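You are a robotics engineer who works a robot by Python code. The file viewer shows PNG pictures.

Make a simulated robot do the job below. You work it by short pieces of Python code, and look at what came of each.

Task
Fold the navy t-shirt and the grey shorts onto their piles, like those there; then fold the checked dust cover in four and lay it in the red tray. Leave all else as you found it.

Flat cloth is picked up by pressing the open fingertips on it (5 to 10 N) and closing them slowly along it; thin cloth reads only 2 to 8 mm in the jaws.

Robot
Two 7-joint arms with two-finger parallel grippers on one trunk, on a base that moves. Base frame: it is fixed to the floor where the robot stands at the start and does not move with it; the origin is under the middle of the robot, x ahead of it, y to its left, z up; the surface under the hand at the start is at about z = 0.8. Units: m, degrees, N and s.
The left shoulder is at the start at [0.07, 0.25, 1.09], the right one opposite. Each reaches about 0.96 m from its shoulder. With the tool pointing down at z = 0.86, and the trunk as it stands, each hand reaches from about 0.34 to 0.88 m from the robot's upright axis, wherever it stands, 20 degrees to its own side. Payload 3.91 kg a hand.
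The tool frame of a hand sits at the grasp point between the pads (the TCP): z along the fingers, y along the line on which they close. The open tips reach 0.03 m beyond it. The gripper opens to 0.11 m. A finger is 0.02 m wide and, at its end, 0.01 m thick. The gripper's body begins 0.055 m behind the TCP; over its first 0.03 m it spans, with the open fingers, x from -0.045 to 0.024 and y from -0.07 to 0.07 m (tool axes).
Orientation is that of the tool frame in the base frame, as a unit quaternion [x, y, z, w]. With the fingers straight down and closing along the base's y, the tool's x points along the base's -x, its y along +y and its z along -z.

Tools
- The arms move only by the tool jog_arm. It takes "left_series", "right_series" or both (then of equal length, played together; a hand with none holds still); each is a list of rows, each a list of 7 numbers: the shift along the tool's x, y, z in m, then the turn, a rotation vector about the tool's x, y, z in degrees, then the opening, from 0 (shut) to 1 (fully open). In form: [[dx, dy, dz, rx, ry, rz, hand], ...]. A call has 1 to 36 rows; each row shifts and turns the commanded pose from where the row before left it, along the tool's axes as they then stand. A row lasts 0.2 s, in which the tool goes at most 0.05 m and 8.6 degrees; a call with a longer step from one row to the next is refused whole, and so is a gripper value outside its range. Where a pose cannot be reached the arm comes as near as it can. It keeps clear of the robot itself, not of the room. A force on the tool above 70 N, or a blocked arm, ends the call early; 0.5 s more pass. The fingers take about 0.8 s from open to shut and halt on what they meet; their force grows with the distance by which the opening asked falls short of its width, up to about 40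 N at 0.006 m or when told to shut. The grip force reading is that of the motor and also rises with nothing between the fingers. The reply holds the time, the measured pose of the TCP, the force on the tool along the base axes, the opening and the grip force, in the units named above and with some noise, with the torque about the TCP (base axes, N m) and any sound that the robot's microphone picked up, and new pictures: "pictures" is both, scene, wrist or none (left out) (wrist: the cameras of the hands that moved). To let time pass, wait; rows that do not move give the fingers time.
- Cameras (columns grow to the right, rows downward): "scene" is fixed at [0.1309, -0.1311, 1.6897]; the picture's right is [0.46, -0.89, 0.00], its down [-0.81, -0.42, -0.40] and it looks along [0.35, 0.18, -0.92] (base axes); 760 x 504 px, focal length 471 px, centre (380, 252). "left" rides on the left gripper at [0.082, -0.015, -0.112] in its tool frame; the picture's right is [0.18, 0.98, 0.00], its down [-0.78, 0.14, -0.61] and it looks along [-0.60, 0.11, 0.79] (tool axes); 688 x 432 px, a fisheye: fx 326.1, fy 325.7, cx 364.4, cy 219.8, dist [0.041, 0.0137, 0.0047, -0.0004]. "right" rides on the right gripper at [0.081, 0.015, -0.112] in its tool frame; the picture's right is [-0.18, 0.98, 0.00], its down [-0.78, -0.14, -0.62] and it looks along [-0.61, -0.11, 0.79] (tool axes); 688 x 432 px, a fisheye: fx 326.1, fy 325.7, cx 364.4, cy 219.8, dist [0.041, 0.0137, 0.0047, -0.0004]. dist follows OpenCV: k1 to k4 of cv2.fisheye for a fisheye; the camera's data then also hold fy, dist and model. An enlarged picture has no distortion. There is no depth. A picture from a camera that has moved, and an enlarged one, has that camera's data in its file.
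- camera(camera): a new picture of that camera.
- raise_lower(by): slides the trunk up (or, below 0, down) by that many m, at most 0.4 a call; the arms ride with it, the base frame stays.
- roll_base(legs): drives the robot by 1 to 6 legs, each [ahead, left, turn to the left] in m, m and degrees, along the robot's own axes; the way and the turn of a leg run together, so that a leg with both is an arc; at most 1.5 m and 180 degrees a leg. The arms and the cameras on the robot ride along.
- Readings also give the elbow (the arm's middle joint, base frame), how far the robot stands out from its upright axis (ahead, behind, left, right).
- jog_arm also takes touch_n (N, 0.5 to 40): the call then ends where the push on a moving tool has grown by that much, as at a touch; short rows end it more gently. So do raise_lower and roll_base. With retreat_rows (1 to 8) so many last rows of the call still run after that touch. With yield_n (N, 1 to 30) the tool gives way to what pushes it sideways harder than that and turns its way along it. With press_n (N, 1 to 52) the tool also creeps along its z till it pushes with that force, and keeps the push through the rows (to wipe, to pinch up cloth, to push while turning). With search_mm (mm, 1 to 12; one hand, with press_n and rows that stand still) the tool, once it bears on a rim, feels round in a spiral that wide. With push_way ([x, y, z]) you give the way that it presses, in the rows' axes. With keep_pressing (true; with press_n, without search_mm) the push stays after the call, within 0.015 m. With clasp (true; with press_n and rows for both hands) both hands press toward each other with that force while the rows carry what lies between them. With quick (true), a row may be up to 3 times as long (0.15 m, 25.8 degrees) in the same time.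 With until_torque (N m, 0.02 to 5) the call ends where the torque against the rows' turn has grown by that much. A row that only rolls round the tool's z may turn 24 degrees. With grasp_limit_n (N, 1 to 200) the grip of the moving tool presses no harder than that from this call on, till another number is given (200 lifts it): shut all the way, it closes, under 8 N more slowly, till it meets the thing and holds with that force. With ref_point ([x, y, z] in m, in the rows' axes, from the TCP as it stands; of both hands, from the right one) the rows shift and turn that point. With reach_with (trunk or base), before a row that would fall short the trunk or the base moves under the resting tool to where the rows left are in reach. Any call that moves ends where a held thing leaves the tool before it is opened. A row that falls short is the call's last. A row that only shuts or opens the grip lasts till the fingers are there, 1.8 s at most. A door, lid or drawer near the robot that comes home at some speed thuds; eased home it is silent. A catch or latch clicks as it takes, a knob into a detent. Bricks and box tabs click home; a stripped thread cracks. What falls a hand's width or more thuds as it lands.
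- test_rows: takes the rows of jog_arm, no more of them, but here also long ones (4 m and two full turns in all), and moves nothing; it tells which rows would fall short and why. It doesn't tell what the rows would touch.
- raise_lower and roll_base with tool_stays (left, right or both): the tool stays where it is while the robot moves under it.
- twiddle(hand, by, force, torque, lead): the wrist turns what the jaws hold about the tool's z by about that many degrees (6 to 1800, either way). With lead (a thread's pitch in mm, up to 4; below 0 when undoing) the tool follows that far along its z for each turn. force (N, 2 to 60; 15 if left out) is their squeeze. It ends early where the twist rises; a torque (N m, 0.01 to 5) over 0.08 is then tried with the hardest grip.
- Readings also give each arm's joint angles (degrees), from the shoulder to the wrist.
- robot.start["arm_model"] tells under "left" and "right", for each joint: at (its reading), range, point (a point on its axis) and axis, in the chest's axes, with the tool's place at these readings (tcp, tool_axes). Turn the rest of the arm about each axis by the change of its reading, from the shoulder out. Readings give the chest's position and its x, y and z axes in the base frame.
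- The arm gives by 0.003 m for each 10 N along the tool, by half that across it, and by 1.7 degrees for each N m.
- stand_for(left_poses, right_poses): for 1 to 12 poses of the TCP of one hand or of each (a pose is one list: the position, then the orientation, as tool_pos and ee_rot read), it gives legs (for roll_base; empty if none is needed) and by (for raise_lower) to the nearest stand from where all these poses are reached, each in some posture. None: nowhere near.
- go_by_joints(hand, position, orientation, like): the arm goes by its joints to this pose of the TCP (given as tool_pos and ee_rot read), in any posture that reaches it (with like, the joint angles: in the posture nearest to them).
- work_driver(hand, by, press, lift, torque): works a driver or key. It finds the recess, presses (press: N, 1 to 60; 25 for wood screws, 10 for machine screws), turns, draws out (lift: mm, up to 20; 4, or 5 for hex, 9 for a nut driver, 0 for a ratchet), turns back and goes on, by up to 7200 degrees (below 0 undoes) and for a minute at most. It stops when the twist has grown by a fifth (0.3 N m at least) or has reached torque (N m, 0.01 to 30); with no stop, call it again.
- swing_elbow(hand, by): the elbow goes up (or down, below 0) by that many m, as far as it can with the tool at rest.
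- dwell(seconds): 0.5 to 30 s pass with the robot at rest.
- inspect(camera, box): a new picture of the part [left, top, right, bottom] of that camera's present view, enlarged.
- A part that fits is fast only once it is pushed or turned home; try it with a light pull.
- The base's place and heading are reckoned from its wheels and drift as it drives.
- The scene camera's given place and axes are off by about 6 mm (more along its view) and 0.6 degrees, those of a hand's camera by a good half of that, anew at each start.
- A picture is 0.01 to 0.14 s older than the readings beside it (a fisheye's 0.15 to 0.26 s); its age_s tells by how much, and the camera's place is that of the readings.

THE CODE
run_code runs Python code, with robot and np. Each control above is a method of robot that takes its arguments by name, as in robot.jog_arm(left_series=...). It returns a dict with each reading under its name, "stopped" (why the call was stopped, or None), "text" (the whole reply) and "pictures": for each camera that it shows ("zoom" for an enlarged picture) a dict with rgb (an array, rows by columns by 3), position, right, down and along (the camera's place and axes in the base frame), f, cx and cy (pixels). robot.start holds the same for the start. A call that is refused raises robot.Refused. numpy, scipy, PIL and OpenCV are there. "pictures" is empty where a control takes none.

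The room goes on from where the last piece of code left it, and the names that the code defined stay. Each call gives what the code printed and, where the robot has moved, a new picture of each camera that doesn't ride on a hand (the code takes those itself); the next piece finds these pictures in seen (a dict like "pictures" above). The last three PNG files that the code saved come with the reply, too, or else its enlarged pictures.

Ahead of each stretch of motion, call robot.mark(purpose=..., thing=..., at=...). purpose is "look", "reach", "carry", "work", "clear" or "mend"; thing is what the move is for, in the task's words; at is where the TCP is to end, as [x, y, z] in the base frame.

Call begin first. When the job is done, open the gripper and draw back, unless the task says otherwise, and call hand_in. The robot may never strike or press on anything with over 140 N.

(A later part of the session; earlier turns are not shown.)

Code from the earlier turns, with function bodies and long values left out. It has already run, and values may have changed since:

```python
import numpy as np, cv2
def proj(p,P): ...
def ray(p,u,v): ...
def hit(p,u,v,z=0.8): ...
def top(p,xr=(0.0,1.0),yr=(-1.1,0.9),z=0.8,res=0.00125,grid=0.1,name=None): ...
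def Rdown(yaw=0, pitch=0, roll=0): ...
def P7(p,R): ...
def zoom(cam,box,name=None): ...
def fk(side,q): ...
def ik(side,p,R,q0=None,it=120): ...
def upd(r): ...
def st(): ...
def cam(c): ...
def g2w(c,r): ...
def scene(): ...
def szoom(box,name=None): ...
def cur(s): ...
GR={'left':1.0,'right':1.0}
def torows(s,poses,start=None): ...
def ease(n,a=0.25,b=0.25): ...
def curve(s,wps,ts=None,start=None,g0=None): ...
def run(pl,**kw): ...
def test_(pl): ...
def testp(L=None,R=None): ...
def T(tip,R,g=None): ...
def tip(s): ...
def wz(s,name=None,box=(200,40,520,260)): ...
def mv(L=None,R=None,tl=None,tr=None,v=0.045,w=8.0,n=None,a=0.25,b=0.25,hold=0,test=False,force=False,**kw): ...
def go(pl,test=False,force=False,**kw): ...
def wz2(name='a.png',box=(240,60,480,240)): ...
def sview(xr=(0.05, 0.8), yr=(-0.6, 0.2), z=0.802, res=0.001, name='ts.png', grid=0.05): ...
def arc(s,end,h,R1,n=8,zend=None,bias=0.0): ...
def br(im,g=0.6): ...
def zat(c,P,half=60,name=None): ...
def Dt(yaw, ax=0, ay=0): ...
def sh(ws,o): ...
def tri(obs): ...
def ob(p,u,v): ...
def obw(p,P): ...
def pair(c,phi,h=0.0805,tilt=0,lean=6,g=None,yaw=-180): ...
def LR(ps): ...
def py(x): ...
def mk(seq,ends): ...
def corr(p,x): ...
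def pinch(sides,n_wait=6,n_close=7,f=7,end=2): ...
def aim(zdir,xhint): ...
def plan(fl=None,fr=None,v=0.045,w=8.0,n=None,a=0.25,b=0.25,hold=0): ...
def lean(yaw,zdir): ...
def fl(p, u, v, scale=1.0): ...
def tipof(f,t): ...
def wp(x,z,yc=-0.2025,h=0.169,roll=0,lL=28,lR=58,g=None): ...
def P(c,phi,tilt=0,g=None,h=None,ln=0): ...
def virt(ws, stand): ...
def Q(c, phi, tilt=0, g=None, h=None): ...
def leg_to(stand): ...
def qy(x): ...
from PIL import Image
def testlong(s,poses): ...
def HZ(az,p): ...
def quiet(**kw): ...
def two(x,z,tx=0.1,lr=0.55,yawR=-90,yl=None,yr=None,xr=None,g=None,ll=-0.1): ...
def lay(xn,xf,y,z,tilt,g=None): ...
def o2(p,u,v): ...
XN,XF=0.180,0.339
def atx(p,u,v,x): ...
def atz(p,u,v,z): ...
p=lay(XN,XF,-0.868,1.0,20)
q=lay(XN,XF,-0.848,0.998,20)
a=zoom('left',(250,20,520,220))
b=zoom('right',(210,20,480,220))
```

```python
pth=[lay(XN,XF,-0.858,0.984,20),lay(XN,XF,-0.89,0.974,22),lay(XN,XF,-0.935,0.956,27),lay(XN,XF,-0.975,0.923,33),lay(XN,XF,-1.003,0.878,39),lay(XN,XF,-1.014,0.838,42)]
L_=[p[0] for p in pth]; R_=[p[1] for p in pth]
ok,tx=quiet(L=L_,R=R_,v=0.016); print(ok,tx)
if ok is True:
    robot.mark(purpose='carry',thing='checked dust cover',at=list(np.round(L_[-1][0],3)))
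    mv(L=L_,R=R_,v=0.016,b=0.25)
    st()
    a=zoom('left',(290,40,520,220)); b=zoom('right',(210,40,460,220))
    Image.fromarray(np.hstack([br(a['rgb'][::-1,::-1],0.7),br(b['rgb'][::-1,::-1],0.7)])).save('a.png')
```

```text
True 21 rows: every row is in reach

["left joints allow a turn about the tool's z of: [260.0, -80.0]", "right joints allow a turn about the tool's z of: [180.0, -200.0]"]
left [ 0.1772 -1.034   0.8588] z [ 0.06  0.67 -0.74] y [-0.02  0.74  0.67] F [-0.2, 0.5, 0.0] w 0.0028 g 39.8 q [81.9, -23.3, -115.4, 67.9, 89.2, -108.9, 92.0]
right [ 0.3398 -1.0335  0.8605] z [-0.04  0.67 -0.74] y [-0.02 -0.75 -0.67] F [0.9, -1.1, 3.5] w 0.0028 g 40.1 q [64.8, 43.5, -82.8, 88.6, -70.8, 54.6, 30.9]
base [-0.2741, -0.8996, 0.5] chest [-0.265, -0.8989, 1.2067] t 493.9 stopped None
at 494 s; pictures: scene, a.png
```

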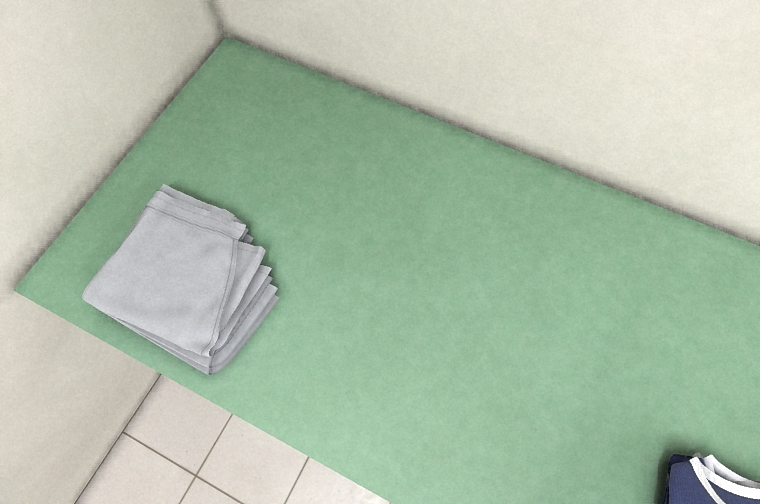

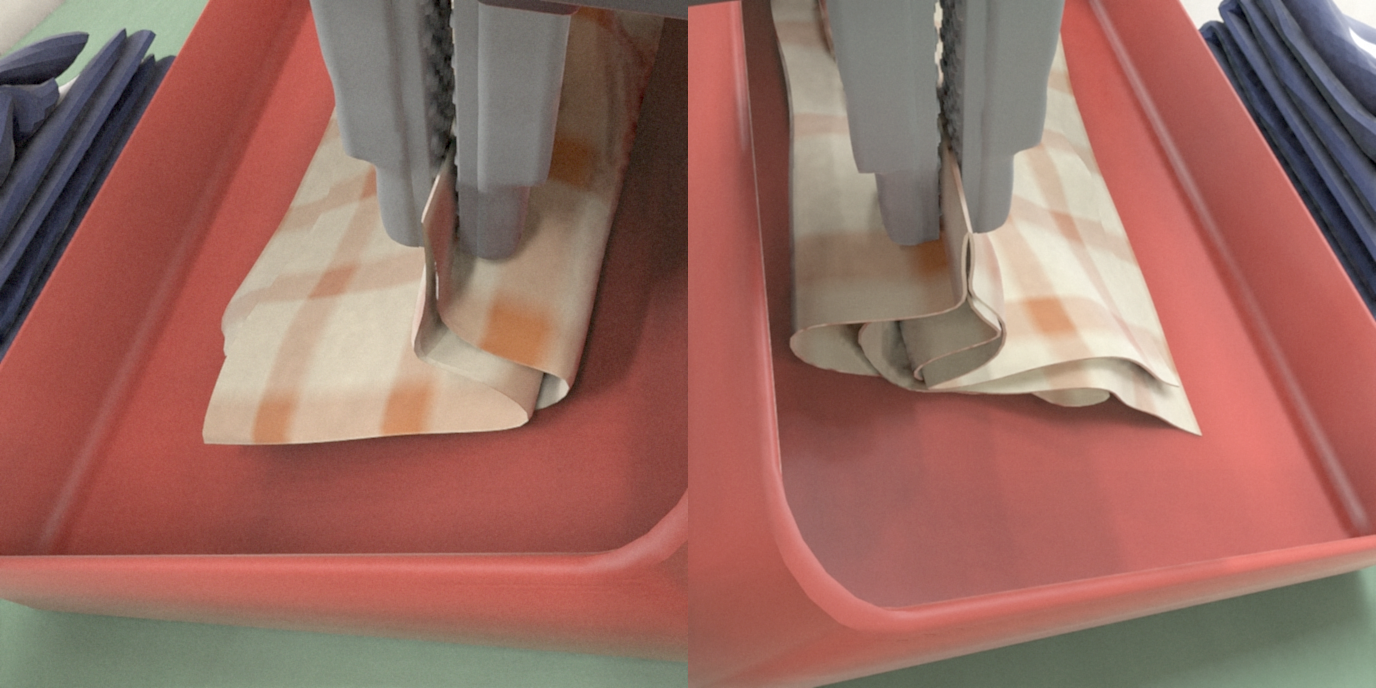

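```python
pth=[lay(XN,XF,-0.985,0.91,33),lay(XN,XF,-0.925,0.985,22),lay(XN,XF,-0.875,0.997,15),lay(XN,XF,-0.845,0.989,12),lay(XN,XF,-0.828,0.988,12)]
L_=[p[0] for p in pth]; R_=[p[1] for p in pth]
ok,tx=quiet(L=L_,R=R_,v=0.02); print(ok,tx)
if ok is True:
    robot.mark(purpose='mend',thing='checked dust cover',at=list(np.round(L_[-1][0],3)))
    mv(L=L_,R=R_,v=0.02,b=0.45)
    robot.dwell(seconds=0.5)
    st()
    a=zoom('left',(250,20,520,220)); b=zoom('right',(210,20,480,220))
    Image.fromarray(np.hstack([br(a['rgb'][::-1,::-1],0.7),br(b['rgb'][::-1,::-1],0.7)])).save('a.png')
```

```text
True 19 rows: every row is in reach

["left joints allow a turn about the tool's z of: [260.0, -80.0]", "right joints allow a turn about the tool's z of: [130.0, -240.0]"]
left [ 0.178  -0.833   1.0175] z [ 0.07  0.21 -0.98] y [-0.01  0.98  0.21] F [0.7, 0.4, -0.4] w 0.0028 g 39.8 q [102.7, 22.2, -103.2, 119.0, 93.2, -89.4, 94.9]
right [ 0.3411 -0.8352  1.0176] z [-0.07  0.21 -0.97] y [-0.01 -0.98 -0.21] F [0.2, -0.8, 3.3] w 0.0028 g 40.2 q [91.0, 12.8, -91.6, 81.4, -81.0, 78.7, 67.8]
base [-0.2741, -0.8996, 0.5] chest [-0.2646, -0.8965, 1.2069] t 499.1 stopped None
at 500 s; pictures: scene, a.png
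```

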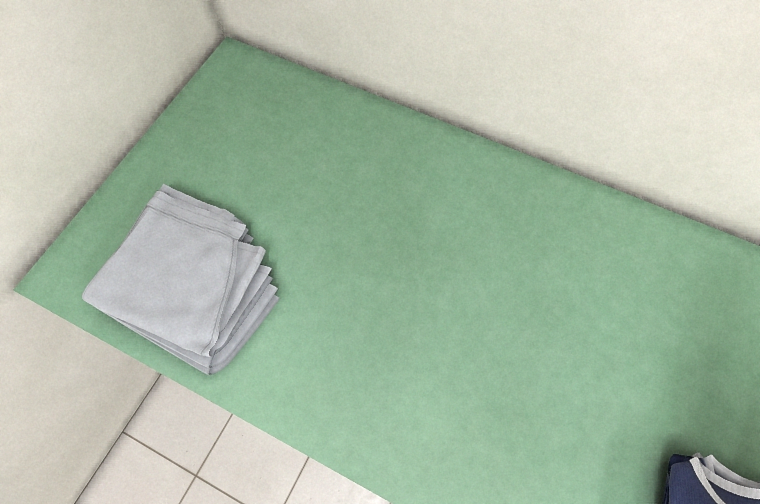

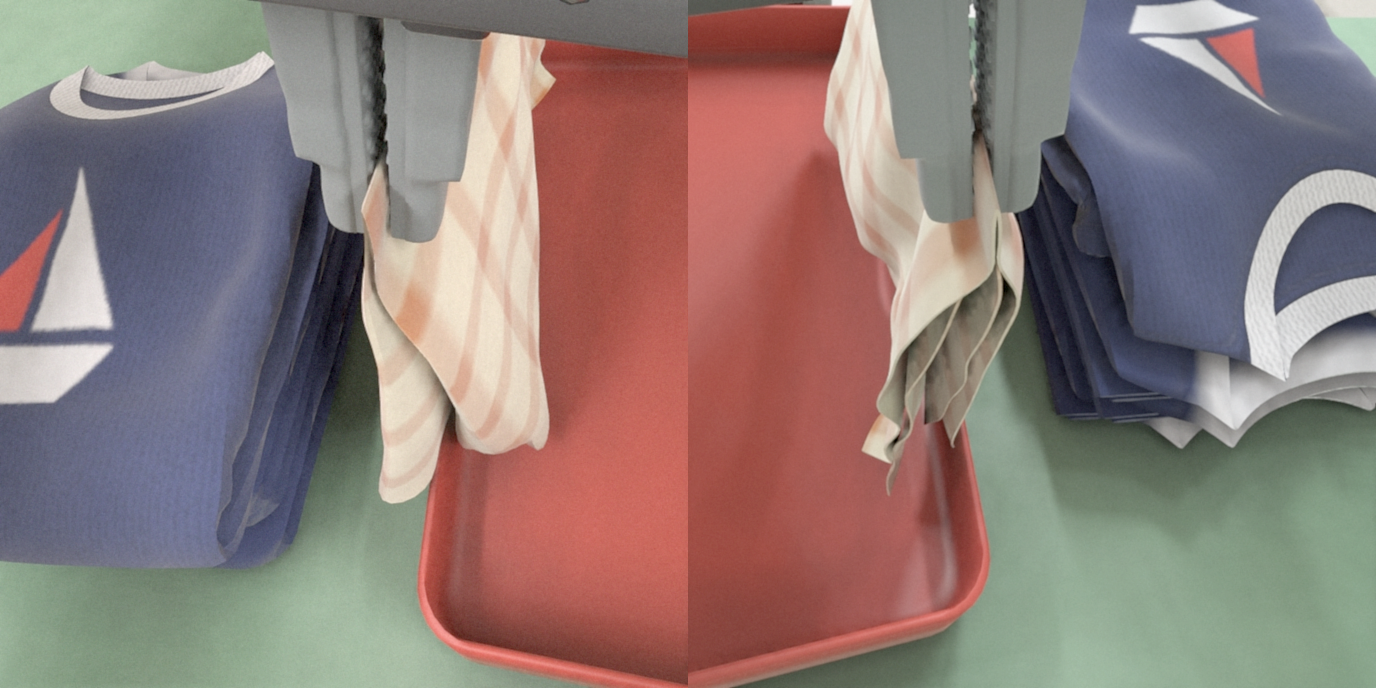

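```python
for nm,uv in [('far 3',(890,495)),('far bottom',(862,450)),('far top1',(954,447))]:
    print(nm,[atz(b,uv[0]-688,uv[1],z) for z in (0.81,0.825,0.84)])
for nm,uv in [('near +y',(392,501)),('near -y a',(490,454)),('near -y b',(543,448))]:
    print(nm,[atz(a,*uv,z) for z in (0.81,0.825,0.84)])
print(tri([ob(a,*fl(a,543,448)),ob(b,*fl(b,824-688,122))]))
print(tri([ob(a,*fl(a,555,80)),ob(b,*fl(b,862-688,450))]))
print('rim',atz(a,428,520,0.838),atz(b,975-688,480,0.838))
```

```text
far 3 [array([ 0.361, -0.832,  0.81 ]), array([ 0.364, -0.834,  0.825]), array([ 0.367, -0.836,  0.84 ])]
far bottom [array([ 0.343, -0.841,  0.81 ]), array([ 0.347, -0.843,  0.825]), array([ 0.352, -0.844,  0.84 ])]
far top1 [array([ 0.347, -0.804,  0.81 ]), array([ 0.351, -0.807,  0.825]), array([ 0.355, -0.81 ,  0.84 ])]
near +y [array([ 0.148, -0.793,  0.81 ]), array([ 0.145, -0.797,  0.825]), array([ 0.142, -0.8  ,  0.84 ])]
near -y a [array([ 0.17, -0.83,  0.81]), array([ 0.166, -0.832,  0.825]), array([ 0.162, -0.834,  0.84 ])]
near -y b [array([ 0.175, -0.851,  0.81 ]), array([ 0.171, -0.851,  0.825]), array([ 0.167, -0.852,  0.84 ])]
(array([ 0.17405444, -0.85034281,  0.81517007]), [0.0005, 0.0005])
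(array([ 0.35143761, -0.84673348,  0.83957805]), [0.0024, 0.0024])
rim [ 0.139 -0.814  0.838] [ 0.367 -0.804  0.838]
at 500 s; pictures: none, as the robot has not moved
```

```python
pth=[lay(XN,XF,-0.837,0.973,14),lay(XN,XF,-0.859,0.957,18),lay(XN,XF,-0.912,0.908,28),lay(XN,XF,-0.966,0.858,38),lay(XN,XF,-1.012,0.836,43)]
L_=[p[0] for p in pth]; R_=[p[1] for p in pth]
ok,tx=quiet(L=L_,R=R_,v=0.016); print(ok,tx)
if ok is True:
    robot.mark(purpose='carry',thing='checked dust cover',at=list(np.round(L_[-1][0],3)))
    mv(L=L_,R=R_,v=0.016,b=0.25)
    st()
    a=zoom('left',(290,40,520,220)); b=zoom('right',(210,40,460,220))
    Image.fromarray(np.hstack([br(a['rgb'][::-1,::-1],0.7),br(b['rgb'][::-1,::-1],0.7)])).save('a.png')
```

```text
True 21 rows: every row is in reach

["left joints allow a turn about the tool's z of: [260.0, -80.0]", "right joints allow a turn about the tool's z of: [190.0, -200.0]"]
left [ 0.1787 -1.0335  0.8575] z [ 0.05  0.68 -0.73] y [-0.03  0.73  0.68] F [0.0, 0.7, 0.0] w 0.0028 g 39.8 q [81.0, -23.3, -115.0, 67.0, 88.2, -110.0, 92.1]
right [ 0.3407 -1.0326  0.859 ] z [-0.06  0.68 -0.73] y [-0.02 -0.74 -0.68] F [0.9, -0.9, 3.3] w 0.0028 g 40.3 q [63.5, 43.0, -81.2, 87.7, -70.2, 55.6, 29.6]
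base [-0.2741, -0.8996, 0.5] chest [-0.2649, -0.8992, 1.2065] t 505.0 stopped None
at 505 s; pictures: scene, a.png
```

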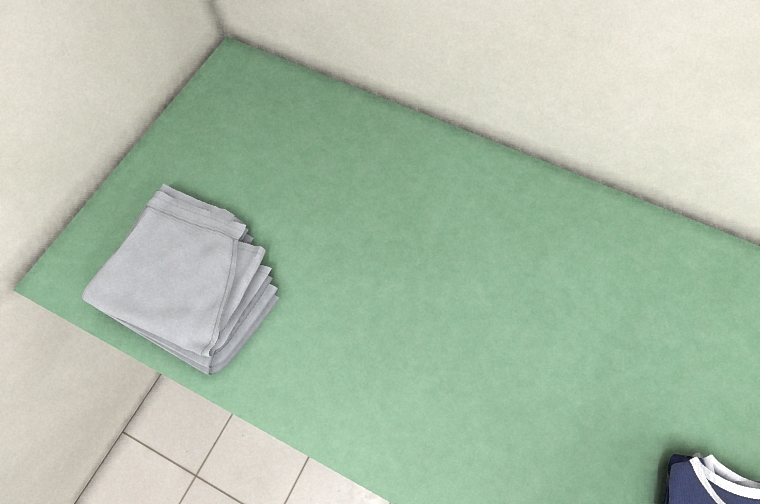

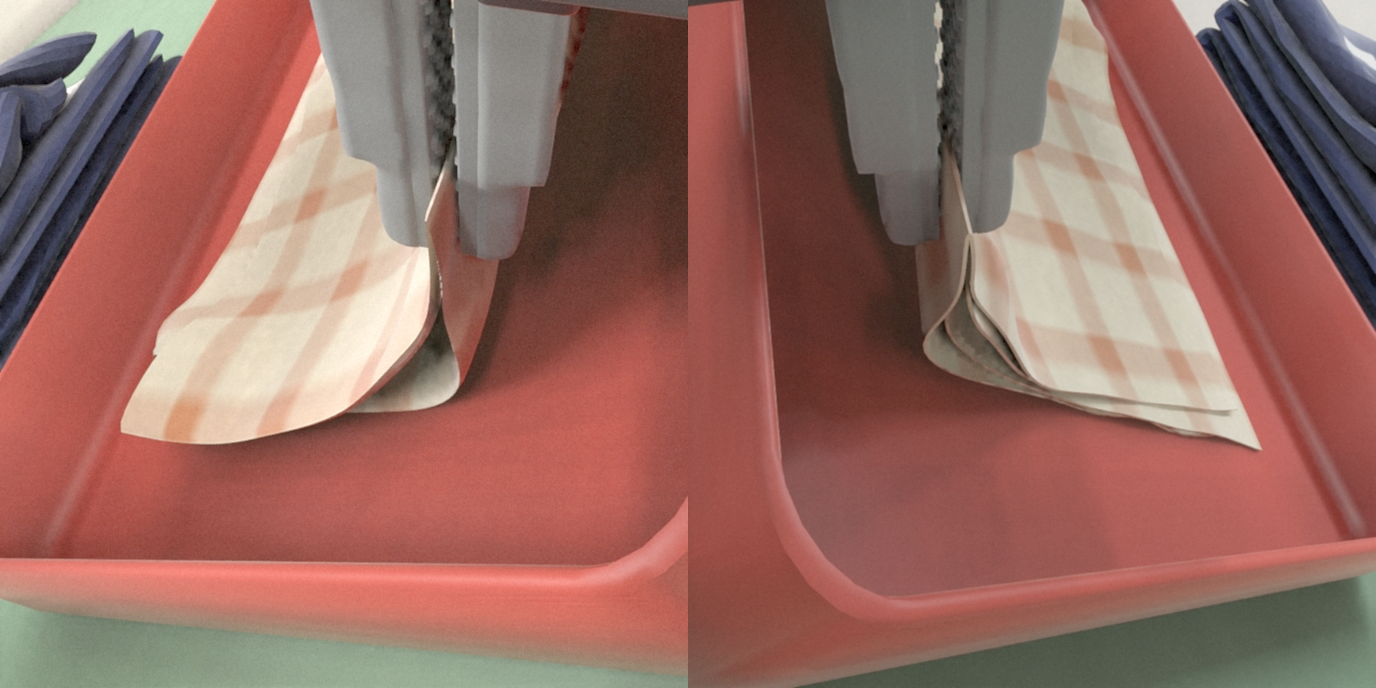

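```python
robot.mark(purpose='clear',thing='checked dust cover',at=[0.19,-0.97,1.1])
r=robot.jog_arm(left_series=[[0,0.002,0,0,0,0,g] for g in (0.07,0.13,0.19,0.22)],right_series=[[0,-0.002,0,0,0,0,g] for g in (0.07,0.13,0.19,0.22)]); upd(r); GR['left']=0.22; GR['right']=0.22
print(r['stopped'])
pth=[lay(XN,XF,-1.028,0.866,42,0.24),lay(XN-0.003,XF+0.005,-1.045,0.91,35,0.4),lay(XN-0.005,XF+0.02,-1.01,1.0,15,0.7),lay(XN-0.005,XF+0.03,-0.95,1.06,0,1.0)]
L_=[p[0] for p in pth]; R_=[p[1] for p in pth]
ok,tx=quiet(L=L_,R=R_,v=0.025); print(ok,tx)
if ok is True:
    mv(L=L_,R=R_,v=0.025,a=0.35)
    st()
    pl_=cam('left'); pr_=cam('right'); Image.fromarray(np.hstack([pl_['rgb'][::-1,::-1],pr_['rgb'][::-1,::-1]])).save('b.png')
    top(pl_,(0.05,0.5),(-1.15,-0.7),z=0.81,res=0.0007,grid=0.05,name='t1.png')
    top(pr_,(0.05,0.5),(-1.15,-0.7),z=0.81,res=0.0007,grid=0.05,name='t2.png')
```

```text
None
True 14 rows: every row is in reach

["left joints allow a turn about the tool's z of: [270.0, -70.0]", "right joints allow a turn about the tool's z of: [110.0, -230.0]"]
left [ 0.174  -0.9499  1.09  ] z [ 0.07  0.   -1.  ] y [-0.  1.  0.] F [0.1, 0.2, 0.0] w 0.11 g 0.0 q [97.9, 11.9, -86.2, 110.2, 95.0, -93.1, 98.3]
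right [ 0.3705 -0.9497  1.0901] z [-0.07  0.   -1.  ] y [-0.01 -1.   -0.  ] F [0.9, -1.0, 3.9] w 0.1078 g 0.0 q [97.9, 20.0, -90.7, 80.5, -79.6, 95.0, 61.5]
base [-0.2741, -0.8996, 0.5] chest [-0.2645, -0.8976, 1.2068] t 510.9 stopped None
at 511 s; pictures: scene, b.png, t1.png, t2.png
```

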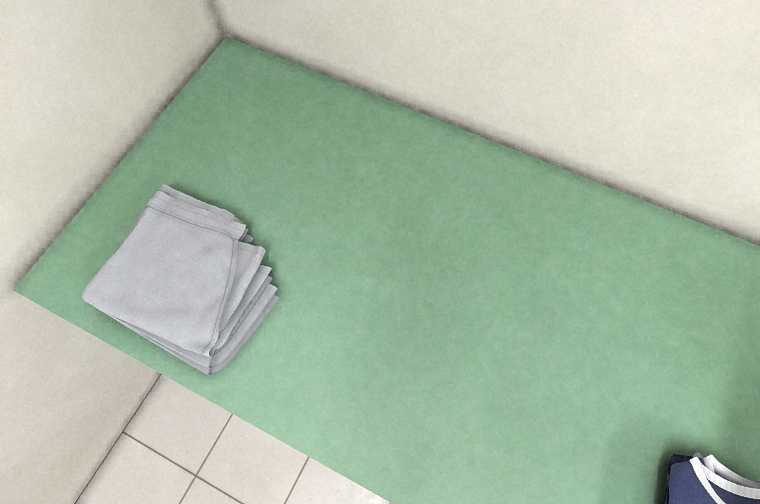

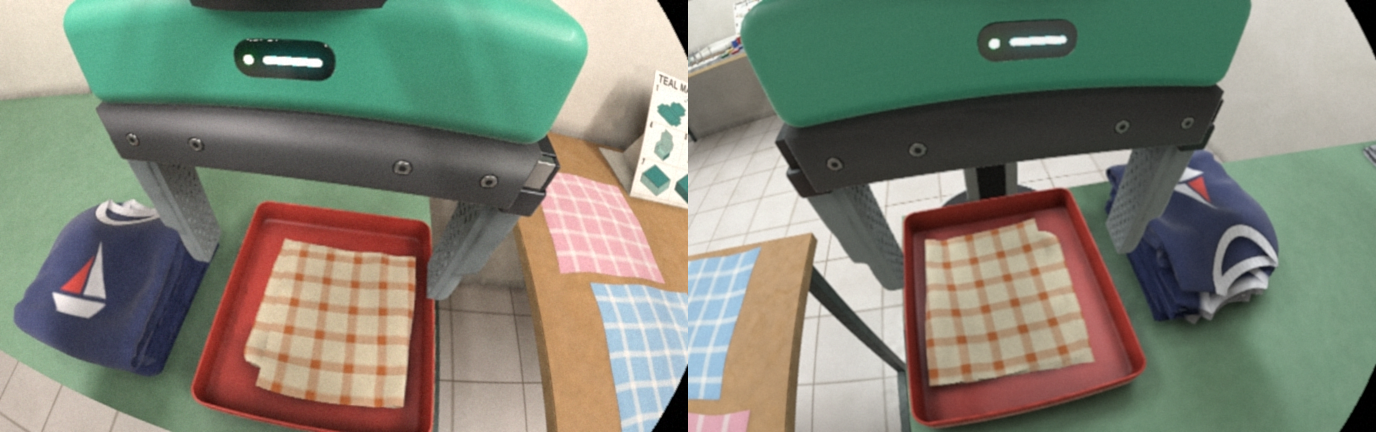

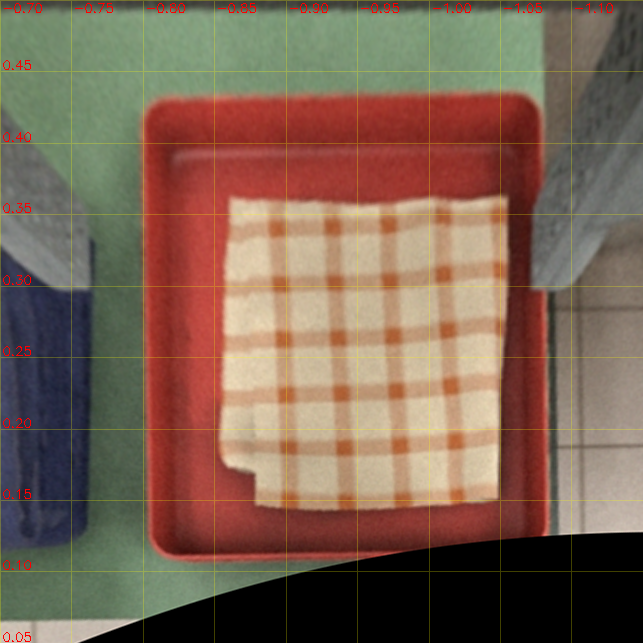

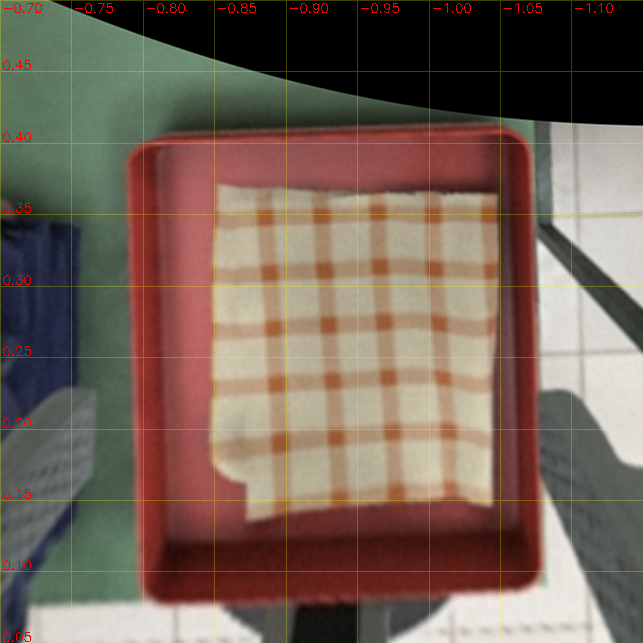

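```python
robot.dwell(seconds=1.0)
za=zoom('left',(240,0,510,240)); zb=zoom('right',(220,0,490,250))
Image.fromarray(np.hstack([br(za['rgb'][::-1,::-1],0.8),br(zb['rgb'][::-1,::-1],0.8)])).save('a.png')
za=zoom('left',(460,40,688,250)); zb=zoom('right',(85,95,290,295))
Image.fromarray(np.hstack([br(za['rgb'][::-1,::-1],0.7),br(zb['rgb'][::-1,::-1],0.7)])).save('b.png')
z3=szoom((60,165,300,390),'z3.png')
st()
```

```text
left [ 0.174  -0.9499  1.09  ] z [ 0.07  0.   -1.  ] y [-0.  1.  0.] F [0.1, 0.2, 0.0] w 0.11 g 0.0 q [97.9, 11.9, -86.2, 110.2, 95.0, -93.1, 98.3]
right [ 0.3705 -0.9497  1.0901] z [-0.07  0.   -1.  ] y [-0.01 -1.   -0.  ] F [0.9, -1.0, 3.9] w 0.1078 g 0.0 q [97.9, 20.0, -90.7, 80.5, -79.6, 95.0, 61.5]
base [-0.2741, -0.8996, 0.5] chest [-0.2645, -0.8976, 1.2068] t 510.9 stopped None
at 512 s; pictures: scene, a.png, b.png, z3.png
```

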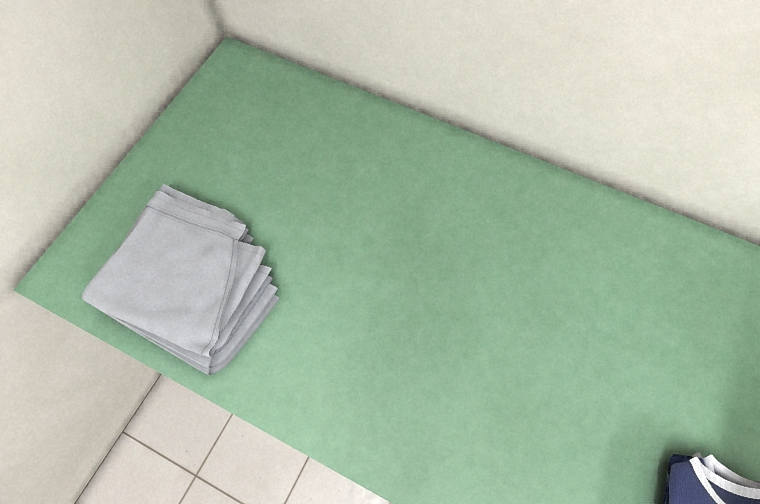

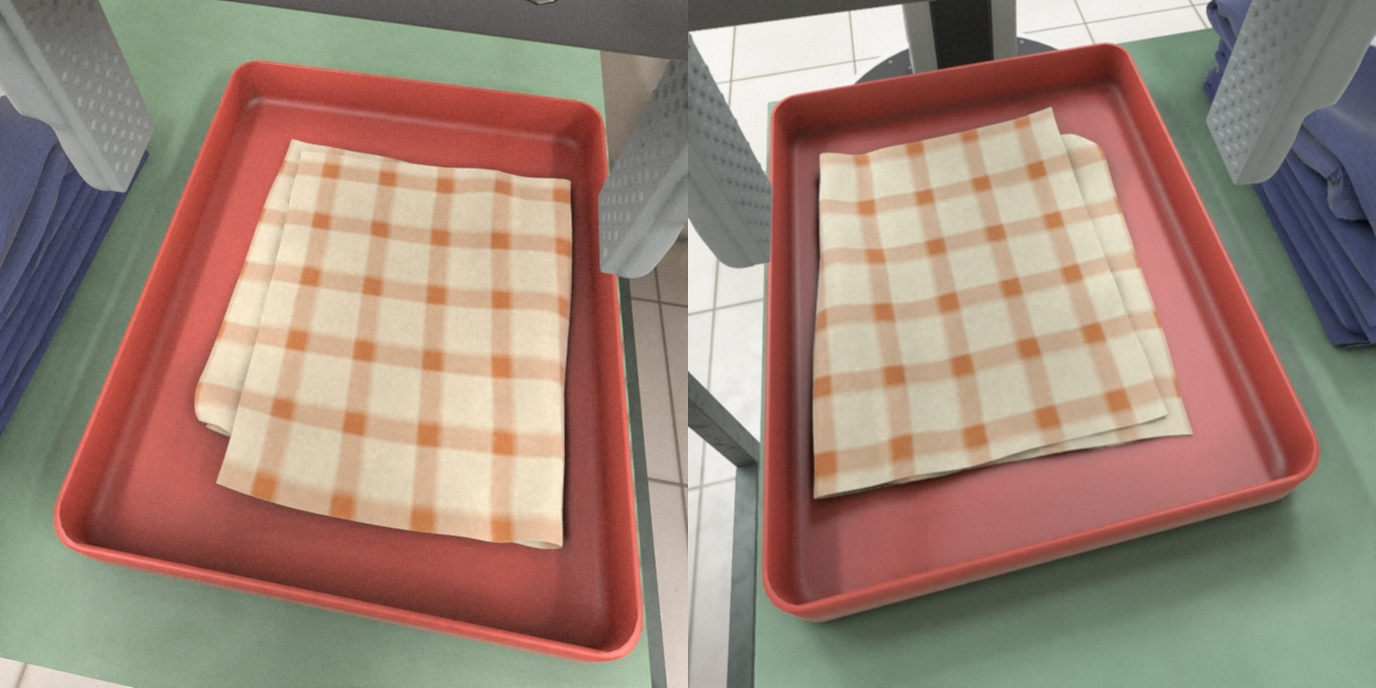

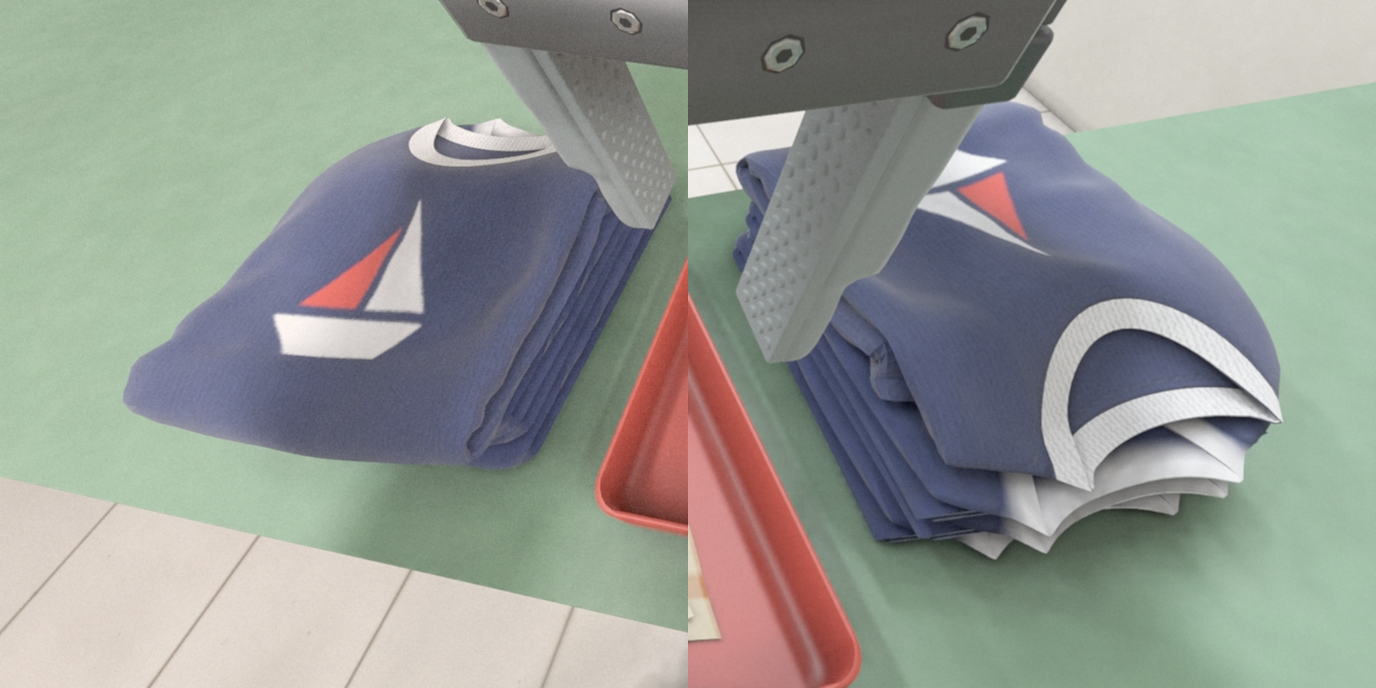

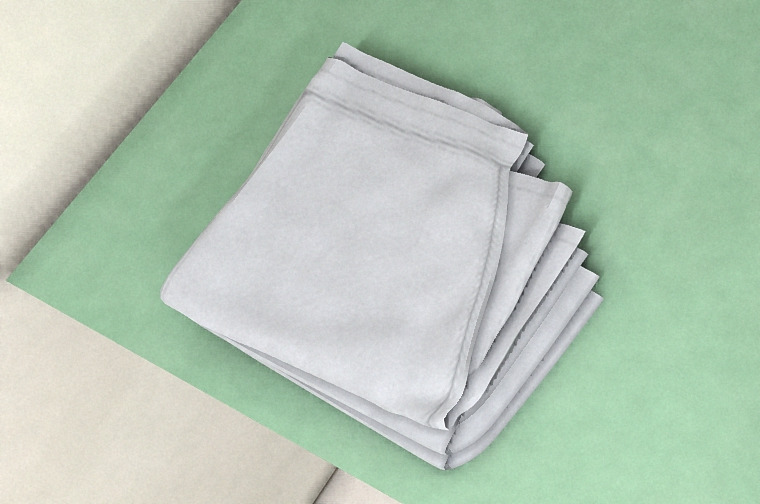

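Request:
hand_in()

```text
Handed in.
```

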